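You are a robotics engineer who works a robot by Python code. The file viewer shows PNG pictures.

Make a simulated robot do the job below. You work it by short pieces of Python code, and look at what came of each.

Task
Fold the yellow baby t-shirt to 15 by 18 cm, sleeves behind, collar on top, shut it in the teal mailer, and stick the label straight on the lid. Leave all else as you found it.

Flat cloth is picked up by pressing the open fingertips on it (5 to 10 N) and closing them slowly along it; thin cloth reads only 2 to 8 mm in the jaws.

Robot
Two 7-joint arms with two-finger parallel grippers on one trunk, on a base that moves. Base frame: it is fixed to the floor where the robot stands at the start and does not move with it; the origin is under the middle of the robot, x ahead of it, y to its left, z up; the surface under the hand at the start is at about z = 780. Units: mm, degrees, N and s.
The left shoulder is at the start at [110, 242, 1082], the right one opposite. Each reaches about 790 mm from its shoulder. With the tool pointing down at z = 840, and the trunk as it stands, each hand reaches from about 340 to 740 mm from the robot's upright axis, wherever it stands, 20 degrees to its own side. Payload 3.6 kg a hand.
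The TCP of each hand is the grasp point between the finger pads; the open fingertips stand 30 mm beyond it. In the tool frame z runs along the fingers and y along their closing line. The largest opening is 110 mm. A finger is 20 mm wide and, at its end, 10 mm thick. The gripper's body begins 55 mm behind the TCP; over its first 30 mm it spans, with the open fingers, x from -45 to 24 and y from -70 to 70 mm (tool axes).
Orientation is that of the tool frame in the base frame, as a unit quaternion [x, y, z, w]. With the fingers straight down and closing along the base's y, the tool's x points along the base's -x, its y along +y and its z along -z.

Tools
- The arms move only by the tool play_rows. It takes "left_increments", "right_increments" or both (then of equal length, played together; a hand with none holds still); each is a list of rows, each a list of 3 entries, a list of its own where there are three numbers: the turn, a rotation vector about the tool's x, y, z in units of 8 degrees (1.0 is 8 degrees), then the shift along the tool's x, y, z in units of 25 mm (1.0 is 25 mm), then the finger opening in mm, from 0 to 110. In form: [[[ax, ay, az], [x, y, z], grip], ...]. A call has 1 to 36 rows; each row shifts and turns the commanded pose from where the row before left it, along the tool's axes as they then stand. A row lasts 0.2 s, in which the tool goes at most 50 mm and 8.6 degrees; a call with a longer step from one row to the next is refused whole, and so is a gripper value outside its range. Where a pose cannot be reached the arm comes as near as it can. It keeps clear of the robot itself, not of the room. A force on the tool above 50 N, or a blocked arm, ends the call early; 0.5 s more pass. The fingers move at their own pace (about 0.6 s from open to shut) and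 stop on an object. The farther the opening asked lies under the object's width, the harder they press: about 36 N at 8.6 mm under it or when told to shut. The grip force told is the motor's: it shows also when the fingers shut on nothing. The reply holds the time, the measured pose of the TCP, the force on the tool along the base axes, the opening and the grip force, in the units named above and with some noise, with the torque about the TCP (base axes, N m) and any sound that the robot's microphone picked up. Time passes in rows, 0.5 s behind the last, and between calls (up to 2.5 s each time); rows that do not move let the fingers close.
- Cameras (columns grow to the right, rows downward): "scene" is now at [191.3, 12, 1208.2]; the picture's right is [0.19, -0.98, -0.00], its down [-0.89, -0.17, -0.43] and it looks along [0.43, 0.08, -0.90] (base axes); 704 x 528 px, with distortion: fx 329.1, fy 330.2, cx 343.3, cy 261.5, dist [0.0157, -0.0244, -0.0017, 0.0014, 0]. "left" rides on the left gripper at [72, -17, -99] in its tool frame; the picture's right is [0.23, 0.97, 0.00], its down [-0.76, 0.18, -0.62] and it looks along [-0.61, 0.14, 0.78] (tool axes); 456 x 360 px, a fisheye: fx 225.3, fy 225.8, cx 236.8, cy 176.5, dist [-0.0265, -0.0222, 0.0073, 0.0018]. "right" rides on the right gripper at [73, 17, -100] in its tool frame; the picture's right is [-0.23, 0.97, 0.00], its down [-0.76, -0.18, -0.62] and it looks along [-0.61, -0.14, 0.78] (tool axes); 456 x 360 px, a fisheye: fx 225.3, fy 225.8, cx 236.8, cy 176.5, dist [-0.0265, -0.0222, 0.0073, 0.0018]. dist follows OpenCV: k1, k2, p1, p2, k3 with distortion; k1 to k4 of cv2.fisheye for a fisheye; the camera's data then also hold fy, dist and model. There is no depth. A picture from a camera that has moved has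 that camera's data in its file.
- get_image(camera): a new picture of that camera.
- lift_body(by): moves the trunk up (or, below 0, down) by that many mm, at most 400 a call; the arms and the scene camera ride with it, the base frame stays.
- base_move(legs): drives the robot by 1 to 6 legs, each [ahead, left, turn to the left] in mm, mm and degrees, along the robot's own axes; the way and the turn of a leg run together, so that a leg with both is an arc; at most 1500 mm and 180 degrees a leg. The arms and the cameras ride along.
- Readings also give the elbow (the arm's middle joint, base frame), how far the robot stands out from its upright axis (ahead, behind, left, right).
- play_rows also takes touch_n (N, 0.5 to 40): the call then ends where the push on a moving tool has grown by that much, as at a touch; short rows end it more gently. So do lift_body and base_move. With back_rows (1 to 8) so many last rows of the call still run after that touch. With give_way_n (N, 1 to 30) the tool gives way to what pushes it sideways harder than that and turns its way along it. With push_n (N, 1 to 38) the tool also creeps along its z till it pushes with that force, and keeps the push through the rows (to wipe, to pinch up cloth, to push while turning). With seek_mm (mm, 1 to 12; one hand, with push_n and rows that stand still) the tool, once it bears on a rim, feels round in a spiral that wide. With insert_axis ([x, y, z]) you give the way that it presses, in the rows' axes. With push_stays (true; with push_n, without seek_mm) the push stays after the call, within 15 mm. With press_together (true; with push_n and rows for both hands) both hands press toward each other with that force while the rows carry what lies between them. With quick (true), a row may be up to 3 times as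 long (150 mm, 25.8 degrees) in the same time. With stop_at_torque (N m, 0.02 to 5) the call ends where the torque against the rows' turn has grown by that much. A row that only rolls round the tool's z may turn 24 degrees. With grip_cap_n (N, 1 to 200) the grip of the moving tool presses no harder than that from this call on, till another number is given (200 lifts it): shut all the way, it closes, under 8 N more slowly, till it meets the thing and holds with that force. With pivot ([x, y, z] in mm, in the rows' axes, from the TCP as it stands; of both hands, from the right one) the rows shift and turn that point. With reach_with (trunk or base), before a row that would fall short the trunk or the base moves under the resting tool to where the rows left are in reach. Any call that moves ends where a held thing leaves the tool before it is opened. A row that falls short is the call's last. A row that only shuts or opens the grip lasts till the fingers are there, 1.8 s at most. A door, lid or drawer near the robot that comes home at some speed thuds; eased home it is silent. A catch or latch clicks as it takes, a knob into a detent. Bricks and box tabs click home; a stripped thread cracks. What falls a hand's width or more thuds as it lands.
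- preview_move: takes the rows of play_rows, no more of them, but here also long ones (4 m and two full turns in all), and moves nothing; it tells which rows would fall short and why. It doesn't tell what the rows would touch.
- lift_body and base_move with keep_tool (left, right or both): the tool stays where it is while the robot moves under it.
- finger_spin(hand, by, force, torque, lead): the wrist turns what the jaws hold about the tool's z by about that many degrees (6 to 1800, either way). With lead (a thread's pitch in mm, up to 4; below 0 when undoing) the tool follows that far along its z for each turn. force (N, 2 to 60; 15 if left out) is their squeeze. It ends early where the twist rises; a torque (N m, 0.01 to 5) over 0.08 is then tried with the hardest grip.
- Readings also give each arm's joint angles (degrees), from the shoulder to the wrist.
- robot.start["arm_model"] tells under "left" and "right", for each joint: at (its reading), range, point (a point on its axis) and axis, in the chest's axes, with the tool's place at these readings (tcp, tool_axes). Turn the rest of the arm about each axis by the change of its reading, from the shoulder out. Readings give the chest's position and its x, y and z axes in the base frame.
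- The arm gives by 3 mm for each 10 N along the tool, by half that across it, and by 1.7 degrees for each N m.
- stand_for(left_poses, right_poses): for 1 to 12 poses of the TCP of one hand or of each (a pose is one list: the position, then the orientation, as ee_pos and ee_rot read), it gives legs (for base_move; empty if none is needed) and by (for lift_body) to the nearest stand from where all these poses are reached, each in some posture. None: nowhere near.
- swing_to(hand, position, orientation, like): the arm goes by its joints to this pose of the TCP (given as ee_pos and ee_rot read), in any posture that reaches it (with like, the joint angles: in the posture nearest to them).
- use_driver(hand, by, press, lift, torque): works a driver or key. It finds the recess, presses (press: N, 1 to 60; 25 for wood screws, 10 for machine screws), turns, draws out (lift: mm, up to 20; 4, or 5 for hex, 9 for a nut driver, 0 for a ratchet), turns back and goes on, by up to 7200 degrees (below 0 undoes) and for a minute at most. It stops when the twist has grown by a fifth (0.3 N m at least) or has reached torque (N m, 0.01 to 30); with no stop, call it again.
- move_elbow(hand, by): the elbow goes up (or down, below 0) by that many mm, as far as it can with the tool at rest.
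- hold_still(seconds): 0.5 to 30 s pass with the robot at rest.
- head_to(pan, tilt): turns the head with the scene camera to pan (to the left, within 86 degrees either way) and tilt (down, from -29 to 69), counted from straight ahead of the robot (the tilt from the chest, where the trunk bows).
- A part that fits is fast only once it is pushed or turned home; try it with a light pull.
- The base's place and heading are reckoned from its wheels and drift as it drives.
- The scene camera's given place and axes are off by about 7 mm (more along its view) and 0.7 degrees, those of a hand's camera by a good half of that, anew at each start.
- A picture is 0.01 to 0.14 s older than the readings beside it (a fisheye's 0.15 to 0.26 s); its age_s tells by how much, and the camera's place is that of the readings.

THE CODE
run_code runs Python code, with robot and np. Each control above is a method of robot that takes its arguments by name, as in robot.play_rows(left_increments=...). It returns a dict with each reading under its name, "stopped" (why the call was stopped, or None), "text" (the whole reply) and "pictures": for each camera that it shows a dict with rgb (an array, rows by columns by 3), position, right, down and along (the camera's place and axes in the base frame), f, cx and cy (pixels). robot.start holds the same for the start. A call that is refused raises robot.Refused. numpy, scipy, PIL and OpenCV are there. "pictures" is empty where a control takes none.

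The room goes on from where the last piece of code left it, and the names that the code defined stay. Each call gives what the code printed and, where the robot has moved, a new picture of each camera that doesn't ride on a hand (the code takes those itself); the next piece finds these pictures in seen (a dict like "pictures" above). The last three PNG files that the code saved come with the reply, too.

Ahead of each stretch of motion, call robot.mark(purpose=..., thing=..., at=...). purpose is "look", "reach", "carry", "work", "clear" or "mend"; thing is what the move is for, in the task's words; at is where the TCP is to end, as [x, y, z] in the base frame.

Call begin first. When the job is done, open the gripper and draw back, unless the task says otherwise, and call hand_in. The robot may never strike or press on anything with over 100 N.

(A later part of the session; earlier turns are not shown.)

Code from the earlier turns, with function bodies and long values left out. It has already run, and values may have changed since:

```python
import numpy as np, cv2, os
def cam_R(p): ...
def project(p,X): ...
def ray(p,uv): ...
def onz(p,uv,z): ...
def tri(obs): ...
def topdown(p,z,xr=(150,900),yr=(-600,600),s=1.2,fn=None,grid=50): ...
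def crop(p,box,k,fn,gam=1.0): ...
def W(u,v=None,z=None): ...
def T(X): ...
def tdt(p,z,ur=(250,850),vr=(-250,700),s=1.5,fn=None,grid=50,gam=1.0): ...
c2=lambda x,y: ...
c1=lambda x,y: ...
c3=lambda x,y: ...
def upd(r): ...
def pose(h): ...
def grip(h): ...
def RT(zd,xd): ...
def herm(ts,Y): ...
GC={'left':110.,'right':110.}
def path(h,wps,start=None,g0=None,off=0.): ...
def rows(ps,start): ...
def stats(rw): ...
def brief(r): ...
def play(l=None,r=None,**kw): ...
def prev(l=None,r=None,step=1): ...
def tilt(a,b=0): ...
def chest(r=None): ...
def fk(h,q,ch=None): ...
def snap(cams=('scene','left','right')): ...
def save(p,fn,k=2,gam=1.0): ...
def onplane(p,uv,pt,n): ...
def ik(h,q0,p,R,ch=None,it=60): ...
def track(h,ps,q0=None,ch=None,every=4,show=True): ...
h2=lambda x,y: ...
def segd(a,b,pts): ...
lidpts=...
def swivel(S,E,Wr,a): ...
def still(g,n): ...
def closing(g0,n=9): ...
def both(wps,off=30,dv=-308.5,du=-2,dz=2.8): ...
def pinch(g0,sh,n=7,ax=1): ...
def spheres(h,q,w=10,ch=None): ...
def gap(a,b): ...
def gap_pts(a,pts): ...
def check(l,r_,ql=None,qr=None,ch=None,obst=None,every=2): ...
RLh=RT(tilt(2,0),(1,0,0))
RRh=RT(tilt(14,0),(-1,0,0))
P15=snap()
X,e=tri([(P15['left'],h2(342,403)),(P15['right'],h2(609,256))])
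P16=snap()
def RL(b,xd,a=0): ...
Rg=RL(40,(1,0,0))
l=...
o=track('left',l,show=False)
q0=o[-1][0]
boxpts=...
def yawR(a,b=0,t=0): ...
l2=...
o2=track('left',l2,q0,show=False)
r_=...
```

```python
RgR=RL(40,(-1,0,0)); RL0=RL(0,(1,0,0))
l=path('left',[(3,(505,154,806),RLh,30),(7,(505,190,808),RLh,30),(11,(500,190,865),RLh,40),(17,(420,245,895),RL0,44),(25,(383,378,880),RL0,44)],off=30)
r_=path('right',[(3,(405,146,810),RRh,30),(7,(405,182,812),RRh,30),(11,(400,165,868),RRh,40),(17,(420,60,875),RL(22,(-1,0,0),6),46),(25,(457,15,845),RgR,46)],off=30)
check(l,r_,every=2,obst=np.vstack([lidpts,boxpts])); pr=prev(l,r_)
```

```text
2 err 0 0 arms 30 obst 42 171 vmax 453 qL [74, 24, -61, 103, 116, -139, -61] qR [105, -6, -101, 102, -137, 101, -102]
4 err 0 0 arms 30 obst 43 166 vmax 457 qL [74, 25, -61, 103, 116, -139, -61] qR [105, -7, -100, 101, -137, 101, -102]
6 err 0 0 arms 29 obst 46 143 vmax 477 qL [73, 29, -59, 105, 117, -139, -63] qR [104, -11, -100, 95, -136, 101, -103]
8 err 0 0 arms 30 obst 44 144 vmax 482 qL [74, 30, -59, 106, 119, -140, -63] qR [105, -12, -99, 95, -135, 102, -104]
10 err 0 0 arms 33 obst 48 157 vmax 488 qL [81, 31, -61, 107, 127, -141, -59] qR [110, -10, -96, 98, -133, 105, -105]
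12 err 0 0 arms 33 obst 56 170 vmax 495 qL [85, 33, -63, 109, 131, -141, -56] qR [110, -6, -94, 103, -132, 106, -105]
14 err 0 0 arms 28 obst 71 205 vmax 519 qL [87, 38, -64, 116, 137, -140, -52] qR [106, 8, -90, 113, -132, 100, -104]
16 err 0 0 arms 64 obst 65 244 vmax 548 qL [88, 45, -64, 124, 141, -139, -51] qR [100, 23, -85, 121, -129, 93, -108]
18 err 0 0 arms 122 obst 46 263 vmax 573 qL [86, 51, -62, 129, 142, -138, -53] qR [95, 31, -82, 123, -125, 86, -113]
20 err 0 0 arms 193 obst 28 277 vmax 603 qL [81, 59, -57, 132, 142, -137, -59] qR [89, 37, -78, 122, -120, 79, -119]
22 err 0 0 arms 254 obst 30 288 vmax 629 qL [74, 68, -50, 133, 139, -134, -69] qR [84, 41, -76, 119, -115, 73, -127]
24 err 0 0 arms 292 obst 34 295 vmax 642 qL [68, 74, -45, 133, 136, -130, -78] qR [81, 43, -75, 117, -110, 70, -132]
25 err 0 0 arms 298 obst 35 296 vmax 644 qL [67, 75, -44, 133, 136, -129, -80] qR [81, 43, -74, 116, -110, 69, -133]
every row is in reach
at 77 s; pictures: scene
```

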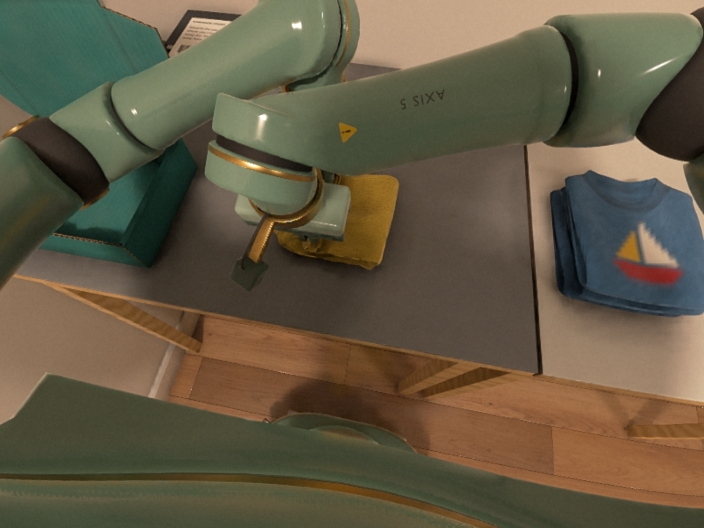

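```python
robot.mark(purpose="clear",thing="yellow baby t-shirt",at=W(457,-4,868).tolist())
res=play(l,r_,grip_cap_n=200); print(res['stands out'])
P17=snap()
tdt(P17['scene'],795,(330,600),(-20,260),3,'a.png');save(P17['left'],'b.png',gam=0.7);save(P17['right'],'c.png',gam=0.7)
```

```text
left_increments n 25 max 23.3 mm 0.5 deg
right_increments n 25 max 25.1 mm 5.3 deg
t 82.2 stopped: None
left tcp [384.5 378.1 910.7] tip [384.4 378.  880.7] z [-0.0, -0.0, -1.0] x [1.0, -0.0, -0.0] F [ 0.6  0.1 -0.4] w 43.9 gf 0.2 q [73.3, 76.3, -51.7, 132.4, 134.4, -125.5, -82.0] elb [ 193.9  588.5 1048. ]
right tcp [457.2  -5.  866.8] tip [457.2  14.3 843.8] z [0.0, 0.64, -0.77] x [-1.0, -0.0, -0.0] F [ 0.3 -1.2 -0.4] w 46.2 gf 0.0 q [80.2, 43.3, -74.1, 116.1, -110.2, 69.6, -133.3] elb [ 329.  -386.3  988.9]
>> left joints allow a turn about the tool's z of: [120.0, -260.0]
>> right joints allow a turn about the tool's z of: [340.0, -40.0]
[530.0, 300.0, 610.0, 500.0]
at 82 s; pictures: scene, a.png, b.png, c.png
```

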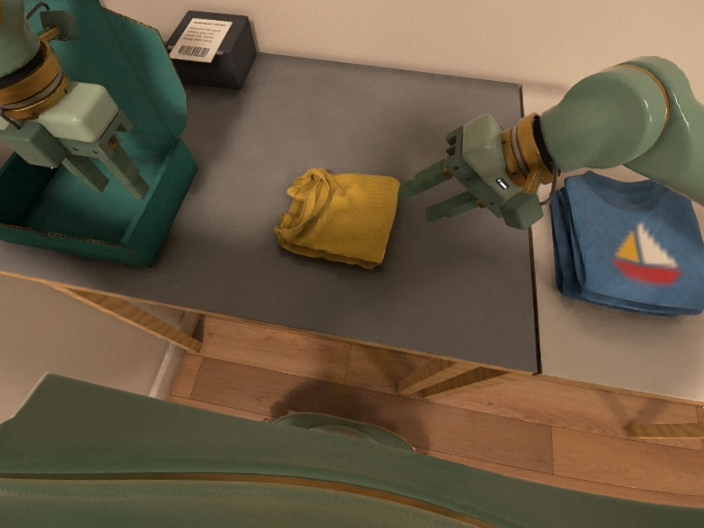

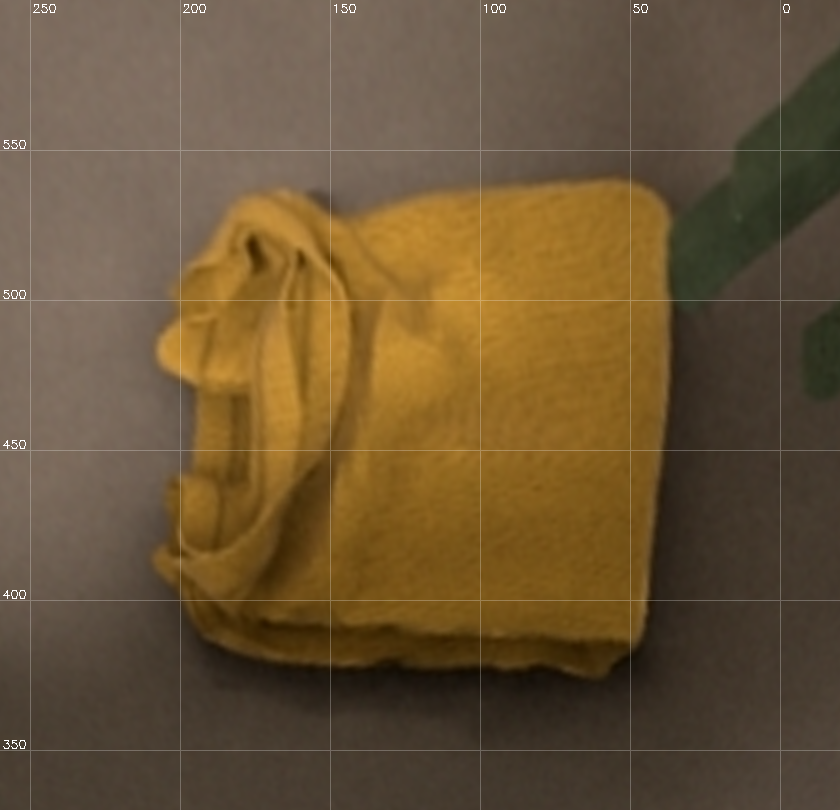

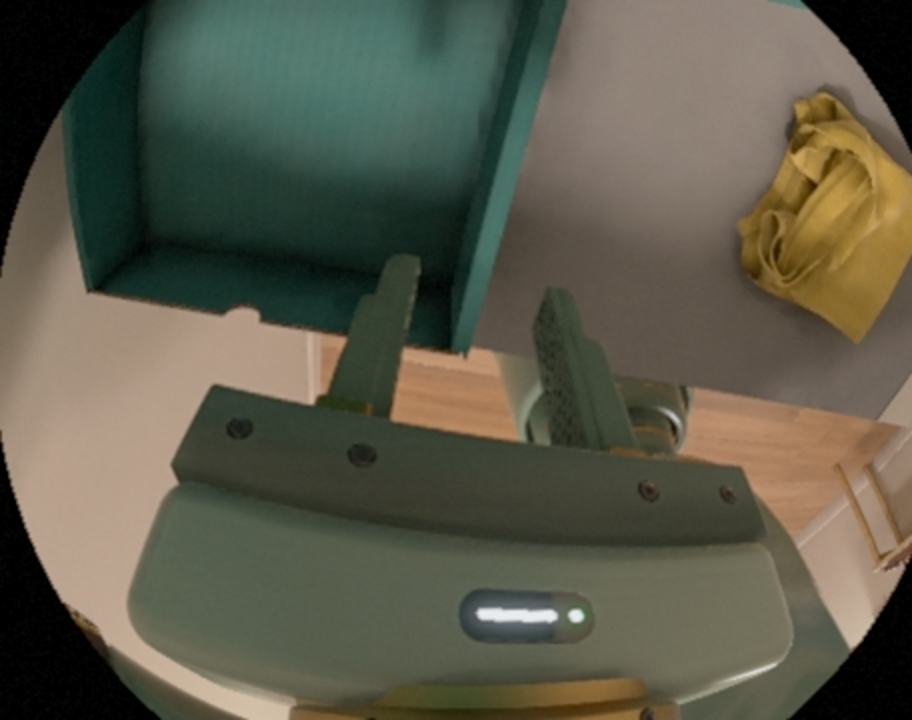

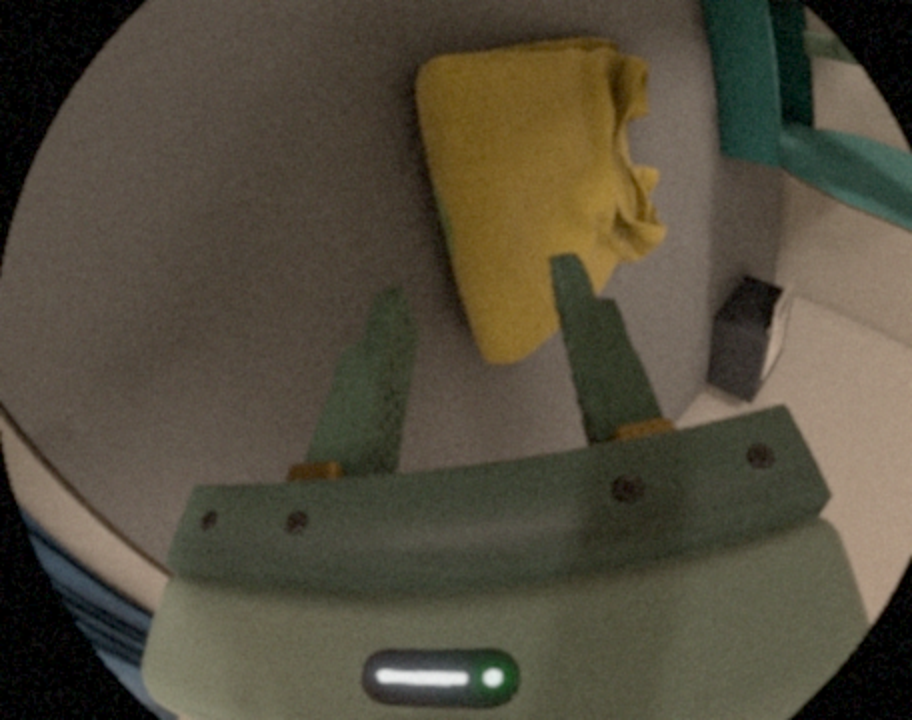

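```python
crop(P17['left'],(350,30,456,185),7,'b.png',0.8);crop(P17['right'],(195,5,350,195),6,'c.png',0.7);crop(P17['scene'],(260,150,420,285),7,'a.png',0.8)
```

```text
at 82 s; pictures: b.png, c.png, a.png
```

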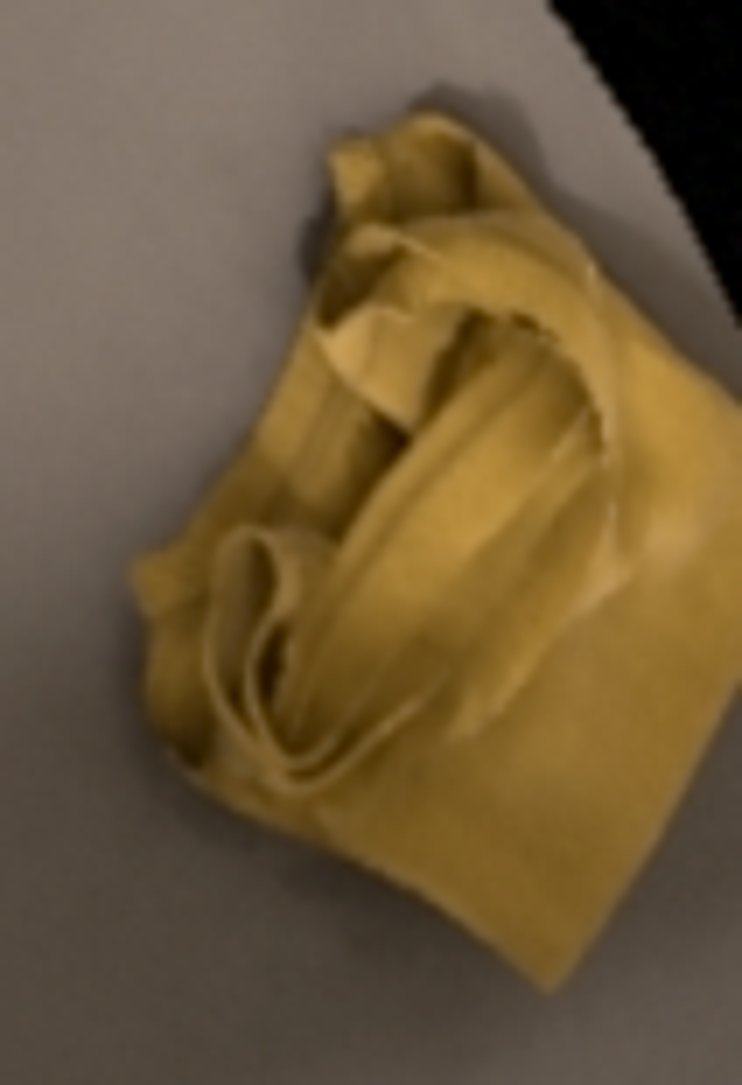

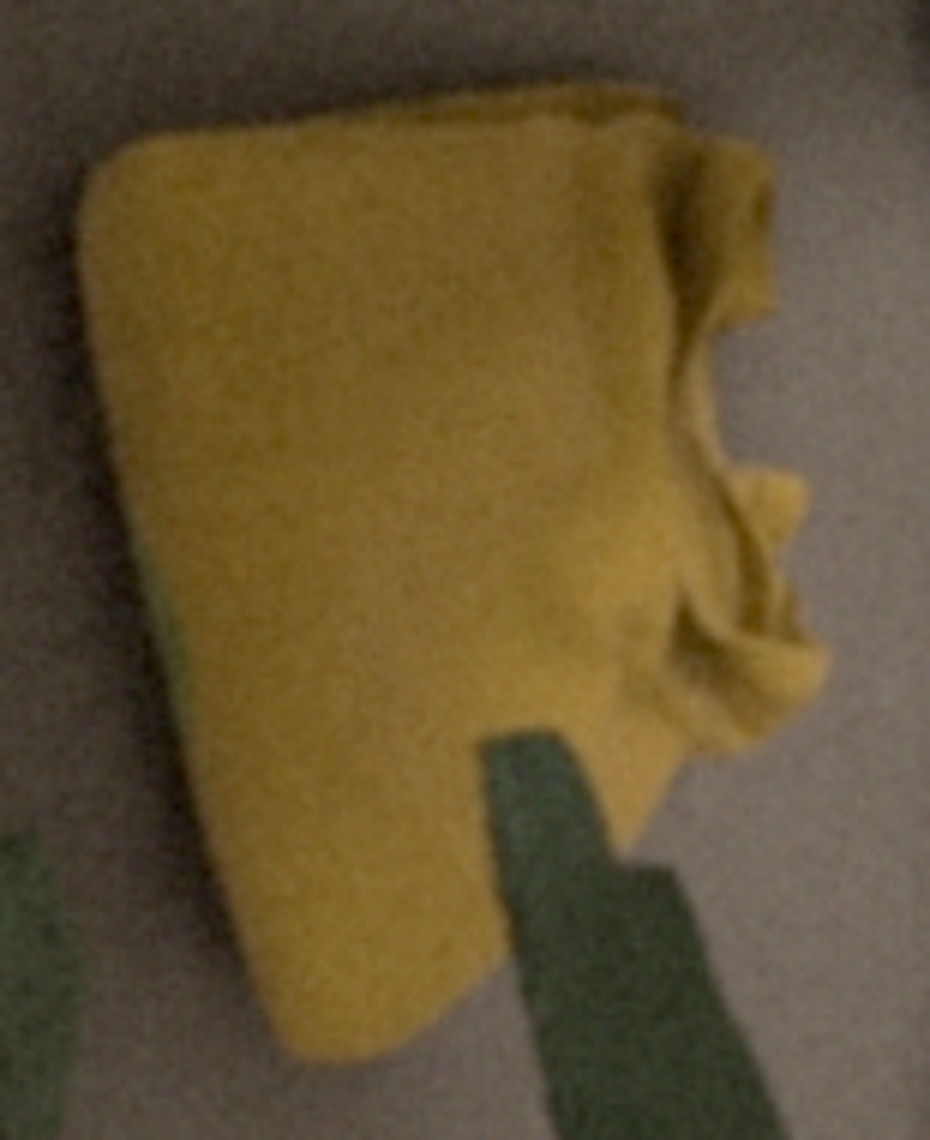

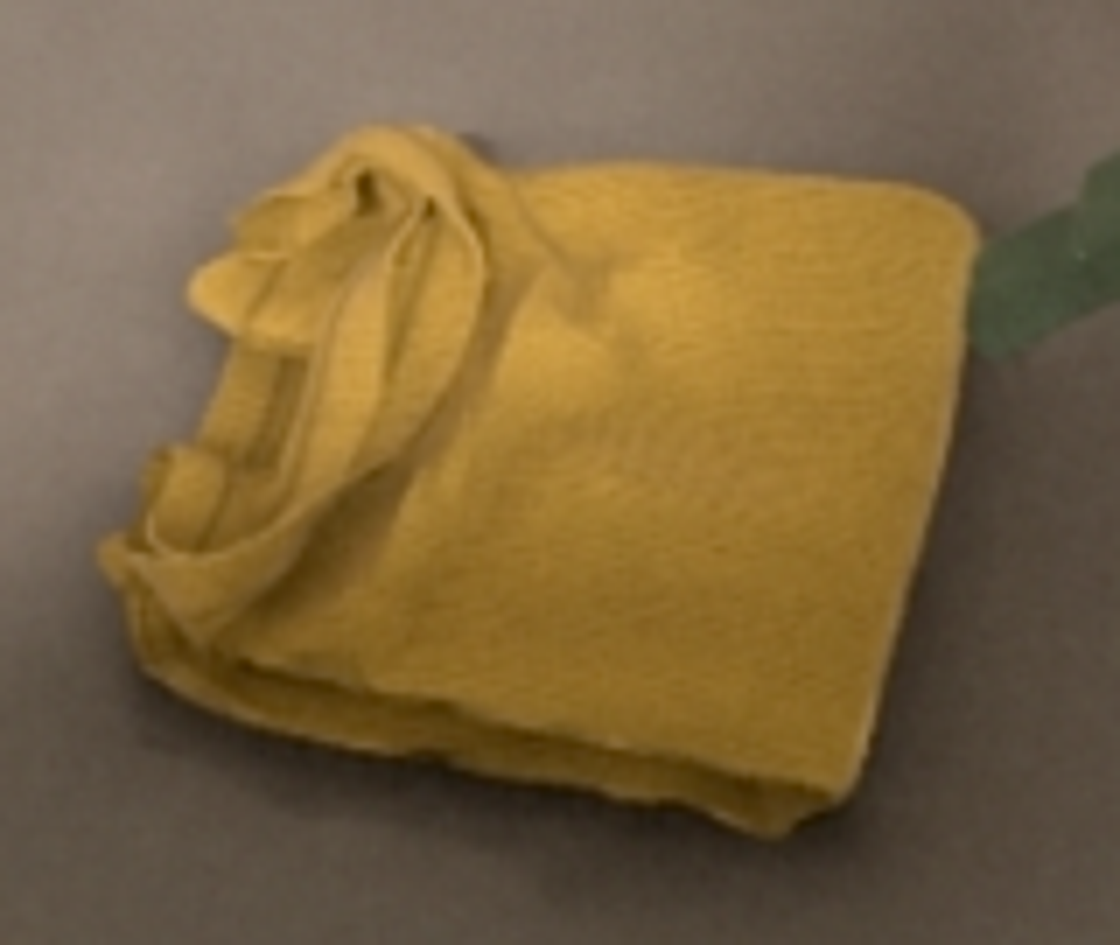

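```python
cs=lambda x,y:(260+x/7-0.5,150+y/7-0.5); cr=lambda x,y:(195+x/6-0.5,5+y/6-0.5); cl=lambda x,y:(350+x/7-0.5,30+y/7-0.5)
S,Lc,Rc=P17['scene'],P17['left'],P17['right']
for n,obs in [('fold near',[(S,cs(850,797)),(Lc,cl(550,992))]),('fold near R',[(S,cs(850,797)),(Rc,cr(105,160))]),('fold far',[(S,cs(960,205)),(Rc,cr(335,1060))]),
              ('hem curl',[(S,cs(487,265)),(Lc,cl(606,450))]),('flap tip',[(S,cs(190,293)),(Lc,cl(318,330))]),('collar near',[(S,cs(98,545)),(Lc,cl(135,565))]),('flap tip R',[(S,cs(190,293)),(Rc,cr(808,482))])]:
    X,e=tri(obs); print(n,T(X),e)
print('right cam',T(Rc['position']))
for a in [(80,230),(115,480),(160,620),(200,820),(270,1020)]:
    print(a,T(onz(Rc,cr(*a),785))[0],T(onz(Rc,cr(*a),795))[0])
# box wall from left cam
for a in [(467,352),(453,350),(500,200),(479,190),(565,0),(530,0),(88,291),(243,308)]: print(a,T(onz(Lc,h2(*a),840))[0])
```

```text
fold near [379.   48.9 799. ] [array([-2.1,  2.9]), array([ 2.3, -0.8])]
fold near R [382.   46.9 803. ] [array([-0. , -0.1]), array([-0.1, -0.1])]
fold far [528.1  42.6 807. ] [array([ 0.3, -0.9]), array([-0.6, -1.1])]
hem curl [488.5 142.2 807.1] [array([-0.8,  1.5]), array([ 1.4, -0.6])]
flap tip [476.  209.3 793.5] [array([-2.,  3.]), array([ 3.7, -1.7])]
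collar near [419.  216.8 779.7] [array([-2. ,  2.1]), array([ 2.8, -1.4])]
flap tip R [475.4 203.7 806.7] [array([ 0.1, -1.5]), array([-1. , -1.3])]
right cam [383.4 -55.8 955.4]
(80, 230) [391.5  51.7 785. ] [391.   45.4 795. ]
(115, 480) [429.9  45.8 785. ] [427.2  39.8 795. ]
(160, 620) [453.8  46.6 785. ] [449.6  40.6 795. ]
(200, 820) [488.8  43.4 785. ] [482.7  37.6 795. ]
(270, 1020) [533.4  45.9 785. ] [524.6  39.9 795. ]
(467, 352) [325.9 367.6 840. ]
(453, 350) [325.6 374.4 840. ]
(500, 200) [402.9 371.6 840. ]
(479, 190) [405.  380.6 840. ]
(565, 0) [487.8 369.  840. ]
(530, 0) [483.8 380.8 840. ]
(88, 291) [319.6 600.  840. ]
(243, 308) [327.7 481.3 840. ]
at 82 s; pictures: none, as the robot has not moved
```

```python
robot.mark(purpose="reach",thing="yellow baby t-shirt",at=W(456,50,827).tolist())
r_=path('right',[(5,(456,42,809),RgR,40),(9,(456,69,804),RgR,40)],off=30)
res=play(r=r_,grip_cap_n=28)
P18=snap(('right','scene'))
crop(P18['right'],(130,20,380,220),4,'c.png',0.7)
```

```text
right_increments n 9 max 11.9 mm 0.0 deg
t 84.2 stopped: None
left tcp [384.5 378.1 910.8] tip [384.4 378.1 880.8] z [-0.0, 0.0, -1.0] x [1.0, -0.0, -0.0] F [ 0.8 -0.1 -0.6] w 43.9 gf 0.1 q [73.4, 76.2, -51.8, 132.5, 134.4, -125.6, -81.9] elb [ 193.9  588.5 1048. ]
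right tcp [455.9  50.  827.1] tip [455.8  69.3 804.1] z [-0.0, 0.64, -0.77] x [-1.0, -0.0, 0.0] F [ 0.2 -1.7  0. ] w 40.2 gf 0.0 q [77.3, 33.7, -78.0, 110.8, -117.8, 65.9, -127.5] elb [ 348.8 -341.8  961.9]
>> right joints allow a turn about the tool's z of: [330.0, -50.0]
at 84 s; pictures: scene, c.png
```

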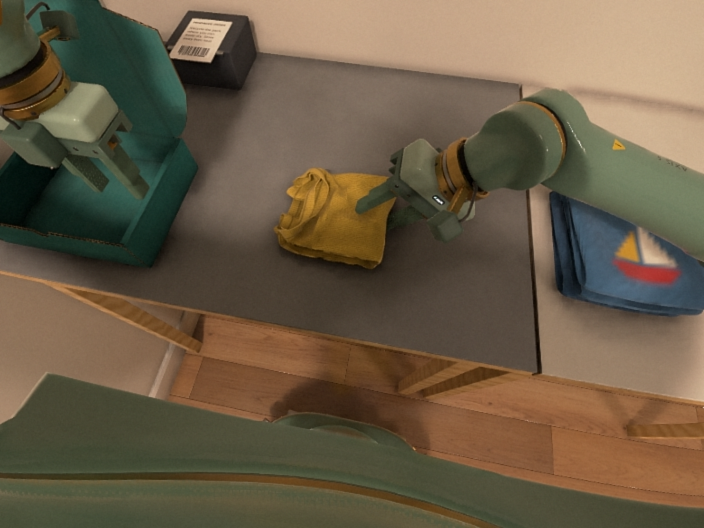

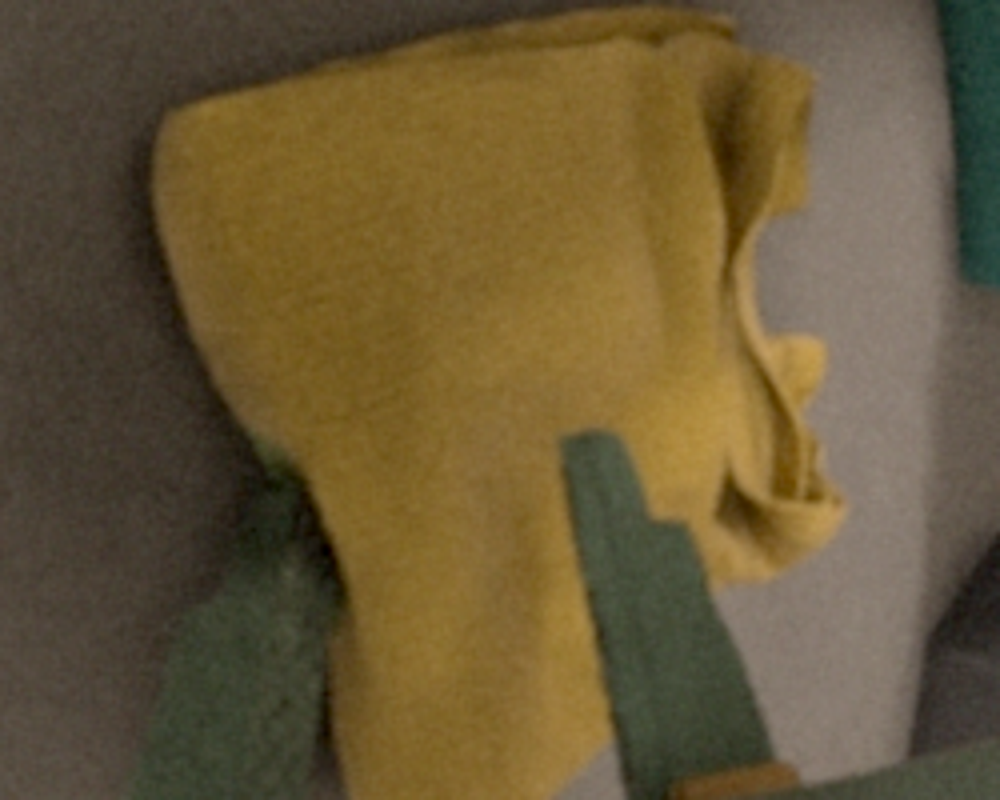

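```python
robot.mark(purpose="carry",thing="yellow baby t-shirt",at=W(456,42,820).tolist())
res=upd(robot.play_rows(right_increments=pinch(40,-13,n=6),grip_cap_n=28)); GC.update(right=0.); brief(res)
P19=snap(('right','scene'))
crop(P19['right'],(130,20,380,220),4,'c.png',0.7);crop(P19['scene'],(260,150,420,285),6,'a.png',0.8)
```

```text
t 86.2 stopped: None
left tcp [384.5 378.2 910.8] tip [384.4 378.2 880.8] z [-0.0, 0.0, -1.0] x [1.0, -0.0, -0.0] F [ 0.5  0.1 -0.5] w 43.9 gf 0.1 q [73.4, 76.2, -51.7, 132.5, 134.4, -125.6, -82.0] elb [ 193.9  588.5 1048. ]
right tcp [455.6  40.  819.1] tip [455.6  59.3 796.1] z [-0.0, 0.64, -0.77] x [-1.0, 0.0, 0.0] F [ 0.3 -0.9  0.9] w 5.3 gf 26.5 q [76.2, 35.3, -78.1, 110.9, -117.0, 65.0, -129.1] elb [ 343.  -348.8  960. ]
>> right joints allow a turn about the tool's z of: [340.0, -50.0]
at 86 s; pictures: scene, c.png, a.png
```

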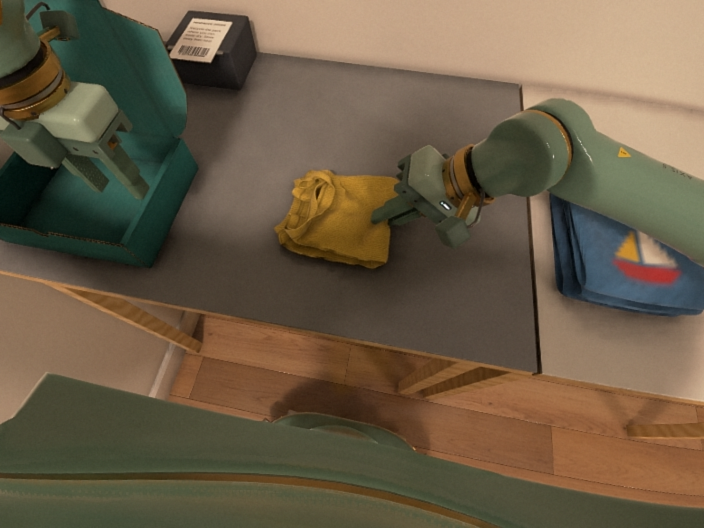

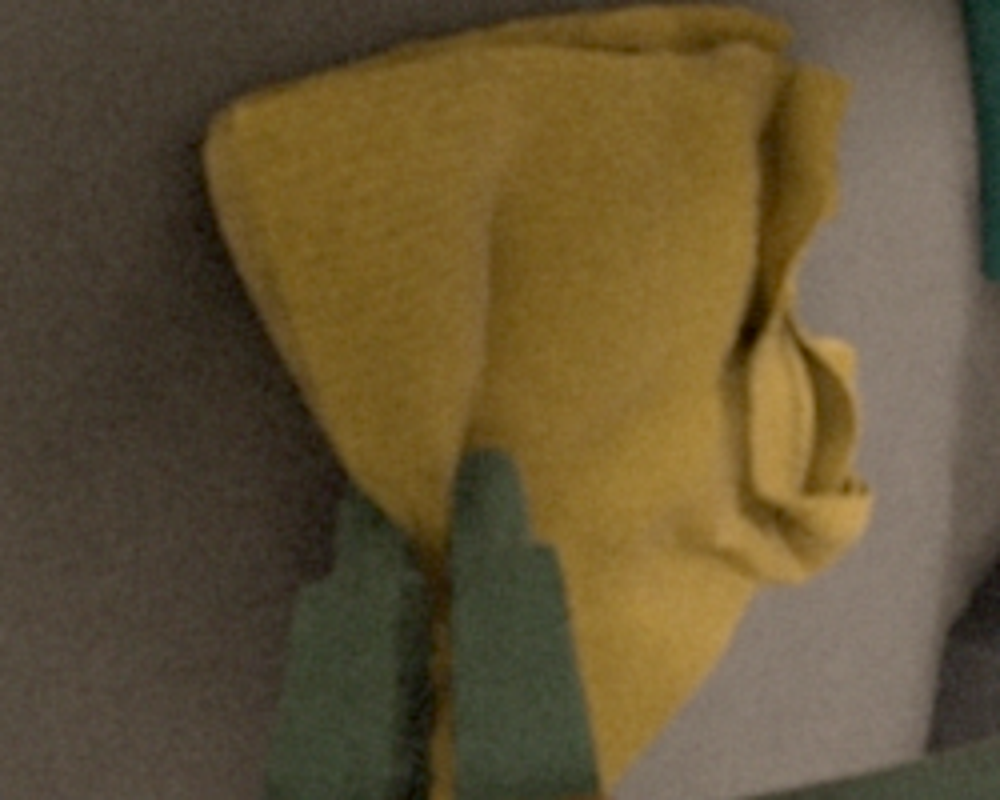

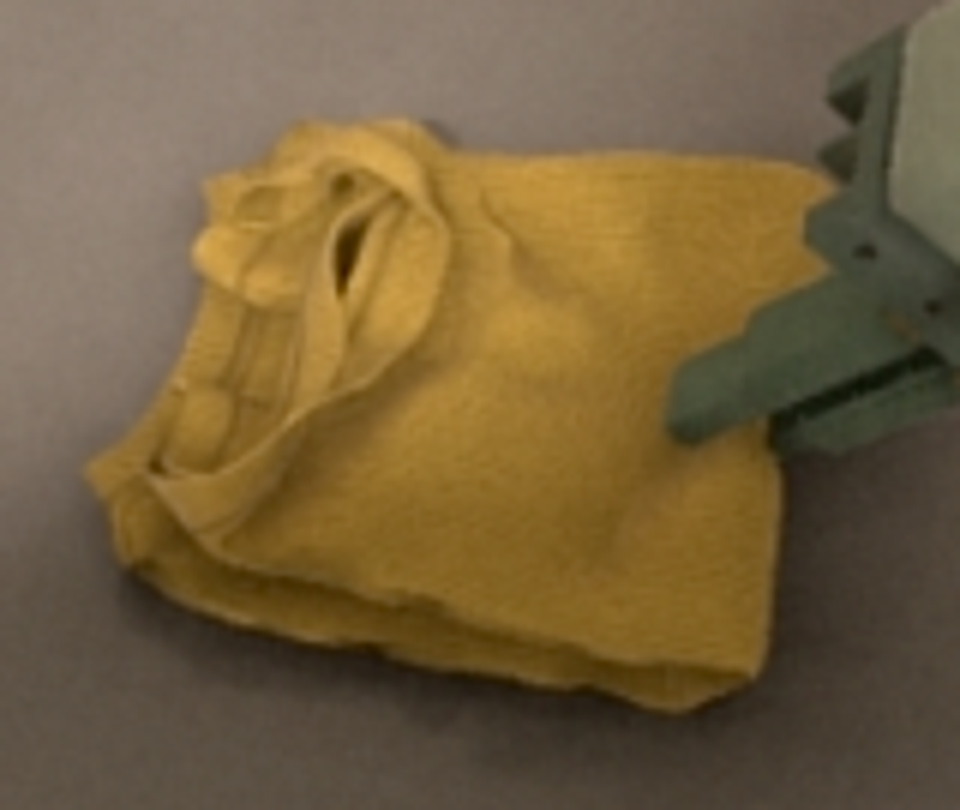

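```python
RR0=RL(0,(-1,0,0))
r_=path('right',[(7,(457,70,880),RL(28,(-1,0,0)),0),(14,(465,40,985),RL(10,(-1,0,0)),0),(25,(485,-150,1035),RR0,0)],off=30)
l=path('left',[(12,(384,379,880),RL0,44),(25,(384,379,817),RL0,44)],off=30)
check(l,r_,every=5); pr=prev(l,r_)
if 'every row' in pr['text']:
    robot.mark(purpose="carry",thing="yellow baby t-shirt",at=W(485,-150,1065).tolist())
    res=play(l,r_)
    P20=snap()
    save(P20['left'],'b.png',gam=0.7);save(P20['right'],'c.png',gam=0.7);crop(P20['scene'],(440,0,704,260),4,'a.png',0.8)
```

```text
5 err 0 0 arms 249 obst 33 260 vmax 645 qL [73, 76, -52, 132, 134, -126, -82] qR [87, 31, -79, 112, -118, 77, -124]
10 err 0 0 arms 233 obst 34 251 vmax 646 qL [73, 76, -52, 133, 134, -125, -82] qR [105, 24, -80, 107, -114, 95, -125]
15 err 0 0 arms 256 obst 34 276 vmax 646 qL [71, 77, -52, 133, 131, -123, -84] qR [118, 21, -84, 100, -109, 110, -135]
20 err 0 0 arms 357 obst 34 372 vmax 646 qL [65, 77, -52, 132, 122, -117, -88] qR [127, 34, -89, 102, -108, 119, -150]
25 err 0 0 arms 371 obst 34 439 vmax 645 qL [61, 76, -53, 132, 117, -113, -91] qR [132, 43, -95, 102, -110, 123, -162]
every row is in reach
left_increments n 25 max 7.2 mm 0.0 deg
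right_increments n 25 max 24.3 mm 3.0 deg
t 91.6 stopped: None
left tcp [384. 379. 847.] tip [383.9 379.2 817. ] z [-0.0, 0.0, -1.0] x [1.0, -0.0, -0.0] F [ 0.6 -0.1 -0.8] w 43.9 gf 0.0 q [61.7, 76.2, -52.6, 132.1, 117.6, -113.9, -90.1] elb [ 185.5  588.9 1029. ]
right tcp [ 485.2 -150.9 1064.2] tip [ 485.3 -150.8 1034.2] z [0.0, 0.0, -1.0] x [-1.0, -0.01, -0.0] F [0.1 0.  0.1] w 5.1 gf 25.4 q [133.4, 42.9, -95.8, 102.5, -108.8, 122.5, -162.4] elb [ 320.7 -383.7 1198.2]
>> left joints allow a turn about the tool's z of: [110.0, -260.0]
>> right joints allow a turn about the tool's z of: [360.0, -10.0]
at 92 s; pictures: scene, b.png, c.png, a.png
```

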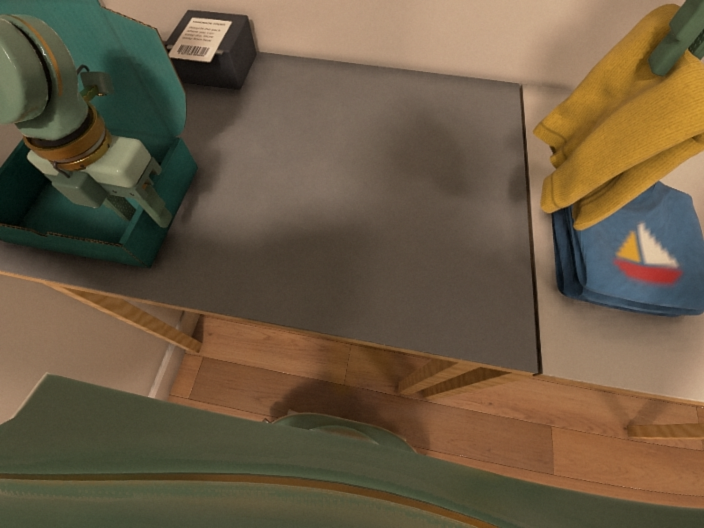

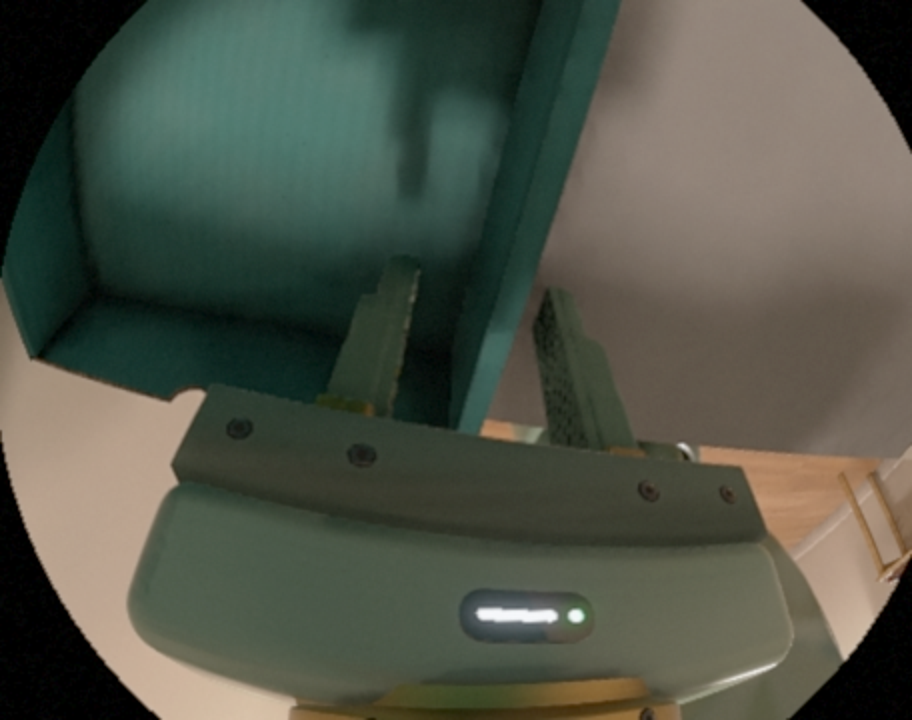

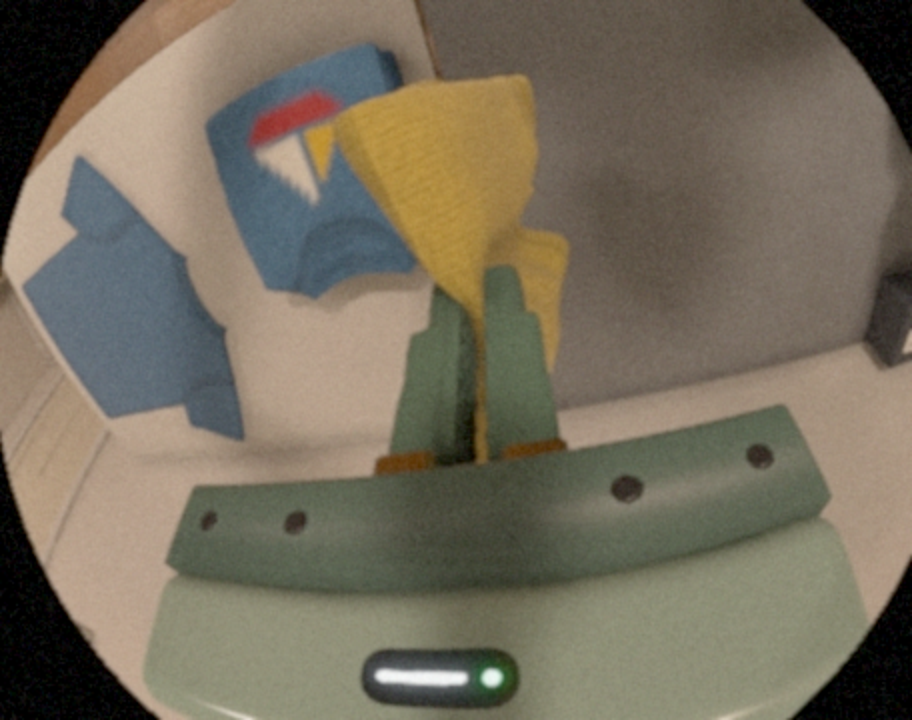

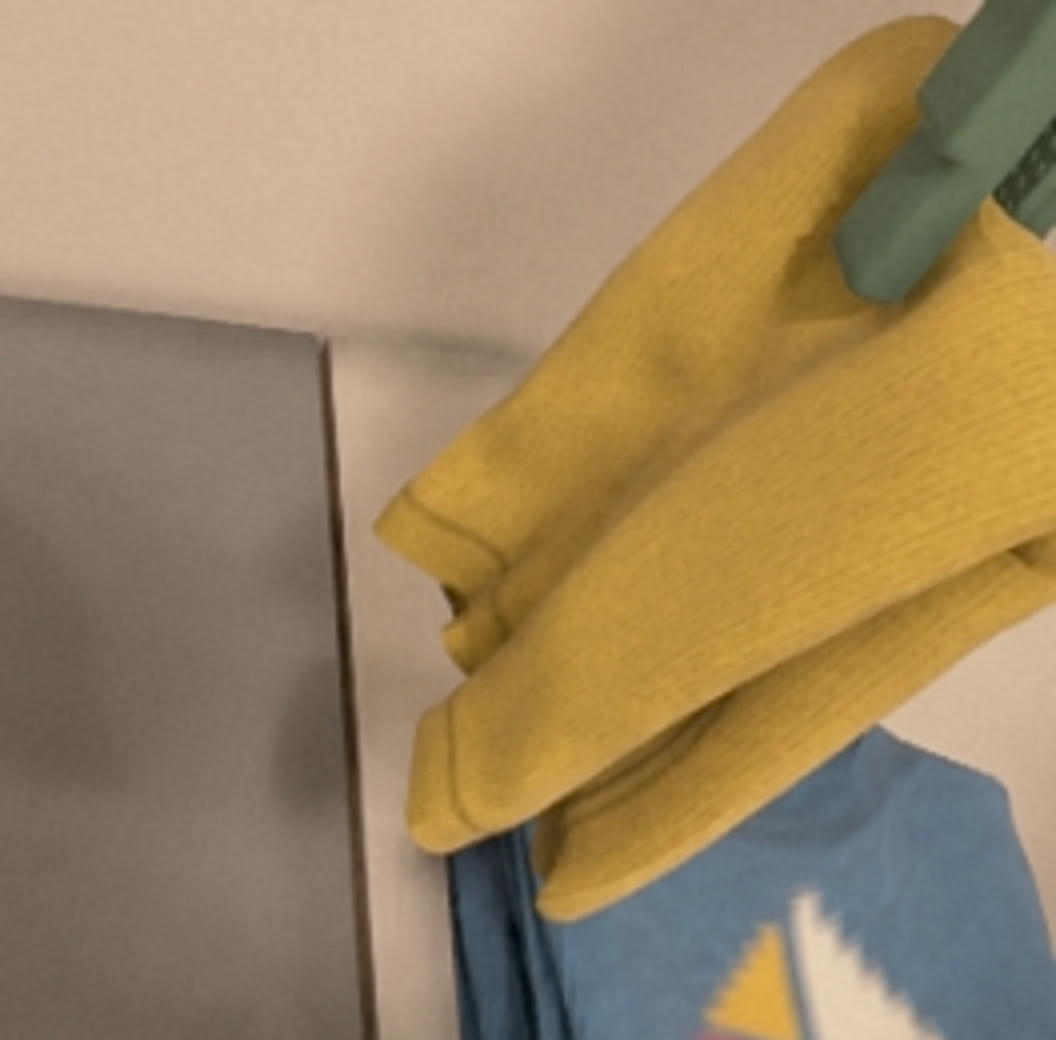

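```python
S,Rc=P20['scene'],P20['right']; c4=lambda x,y:(440+x/4-0.5,y/4-0.5)
for n,a in [('hem far',(375,528)),('hem near',(420,845)),('shoulder near',(545,915)),('hem mid',(450,630))]:
    print(n,[np.round(T(onz(S,c4(*a),z))[0]).tolist() for z in (870,885,900)])
X,e=tri([(S,c4(410,845)),(Rc,h2(567,240))]);print(T(X),e)
for a in [(335,120),(527,77),(420,82)]: print(a,T(onz(Rc,h2(*a),1035))[0])
l=path('left',[(20,(469,-18,818),RL0,0)],off=30)
r_=path('right',[(20,(485,-151,1034),RR0,0)],off=30)
check(l,r_,every=5,obst=lidpts+1000); prev(l,r_)
```

```text
hem far [[589.0, -132.0, 870.0], [571.0, -123.0, 885.0], [553.0, -114.0, 900.0]]
hem near [[456.0, -137.0, 870.0], [444.0, -128.0, 885.0], [432.0, -120.0, 900.0]]
shoulder near [[437.0, -172.0, 870.0], [426.0, -162.0, 885.0], [415.0, -151.0, 900.0]]
hem mid [[546.0, -153.0, 870.0], [530.0, -144.0, 885.0], [514.0, -134.0, 900.0]]
[ 497.  -118.9  887.1] [array([ -7.7, -37.7]), array([-20.6, -30.9])]
(335, 120) [ 419.3 -176.4 1035. ]
(527, 77) [ 420.9 -120.4 1035. ]
(420, 82) [ 415.8 -149.6 1035. ]
5 err 0 0 arms 369 obst 1563 1910 vmax 614 qL [68, 63, -58, 132, 120, -123, -74] qR [133, 43, -96, 102, -109, 122, -162]
10 err 0 0 arms 235 obst 1588 1909 vmax 509 qL [80, 36, -71, 121, 122, -130, -53] qR [133, 43, -96, 102, -109, 123, -162]
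15 err 0 0 arms 109 obst 1661 1909 vmax 377 qL [84, 11, -75, 99, 119, -130, -49] qR [133, 43, -96, 102, -109, 123, -162]
20 err 0 0 arms 61 obst 1707 1909 vmax 347 qL [85, -1, -74, 85, 115, -130, -52] qR [133, 43, -96, 102, -109, 123, -162]
every row is in reach
at 92 s; pictures: scene
```

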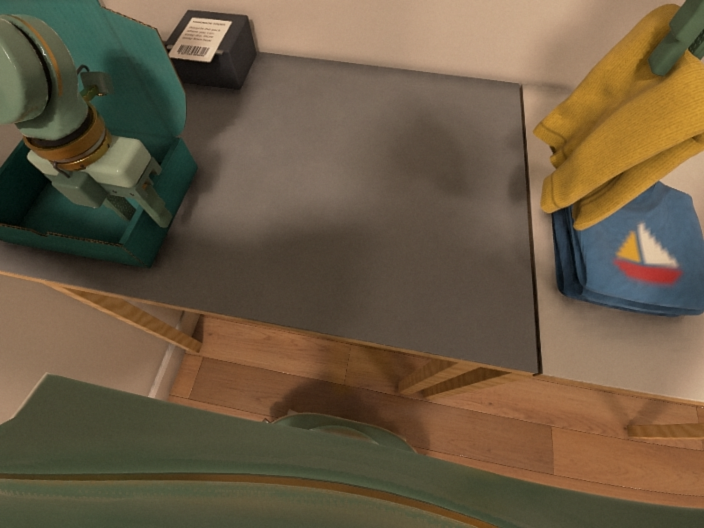

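```python
robot.mark(purpose="carry",thing="teal mailer",at=W(469,-18,848).tolist())
res=upd(robot.play_rows(left_increments=still(0,2),grip_cap_n=12)); GC['left']=0.; brief(res)
if 7<res['left_grip_width']<18:
    l=path('left',[(22,(469,-18,818),RL0,0)],off=30)
    res=play(l)
    P21=snap()
    save(P21['scene'],'a.png',gam=0.8);save(P21['left'],'b.png',gam=0.7);save(P21['right'],'c.png',gam=0.7)
```

```text
t 95.0 stopped: None
left tcp [384.1 378.3 847.4] tip [384.  378.5 817.4] z [-0.0, 0.01, -1.0] x [1.0, -0.0, -0.0] F [ 0.5  0.1 -0.7] w 9.2 gf 12.2 q [61.8, 76.1, -52.7, 132.2, 117.6, -114.1, -89.8] elb [ 186.7  588.3 1027.9]
right tcp [ 485.2 -150.7 1064.1] tip [ 485.3 -150.6 1034.1] z [0.0, 0.0, -1.0] x [-1.0, -0.0, -0.0] F [0.2 0.1 0.4] w 5.1 gf 25.6 q [133.4, 42.9, -95.8, 102.4, -108.8, 122.5, -162.3] elb [ 320.7 -383.7 1198.2]
>> left joints allow a turn about the tool's z of: [110.0, -260.0]
left_increments n 22 max 27.6 mm 0.0 deg
t 99.6 stopped: None
left tcp [468.8 -17.3 849.5] tip [468.9 -17.3 819.5] z [0.0, -0.0, -1.0] x [1.0, 0.0, 0.0] F [ 0.4  0.1 -0.7] w 9.2 gf 12.7 q [84.2, -1.0, -73.8, 85.6, 115.1, -130.6, -51.6] elb [397.3 257.8 981.9]
right tcp [ 485.4 -150.9 1064.1] tip [ 485.5 -150.8 1034.1] z [0.0, 0.0, -1.0] x [-1.0, -0.0, -0.0] F [0.  0.  0.1] w 5.1 gf 25.6 q [132.1, 43.0, -94.4, 102.5, -110.2, 123.7, -162.7] elb [ 322.7 -383.  1194.9]
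>> left joints allow a turn about the tool's z of: [130.0, -270.0]
at 100 s; pictures: scene, a.png, b.png, c.png
```

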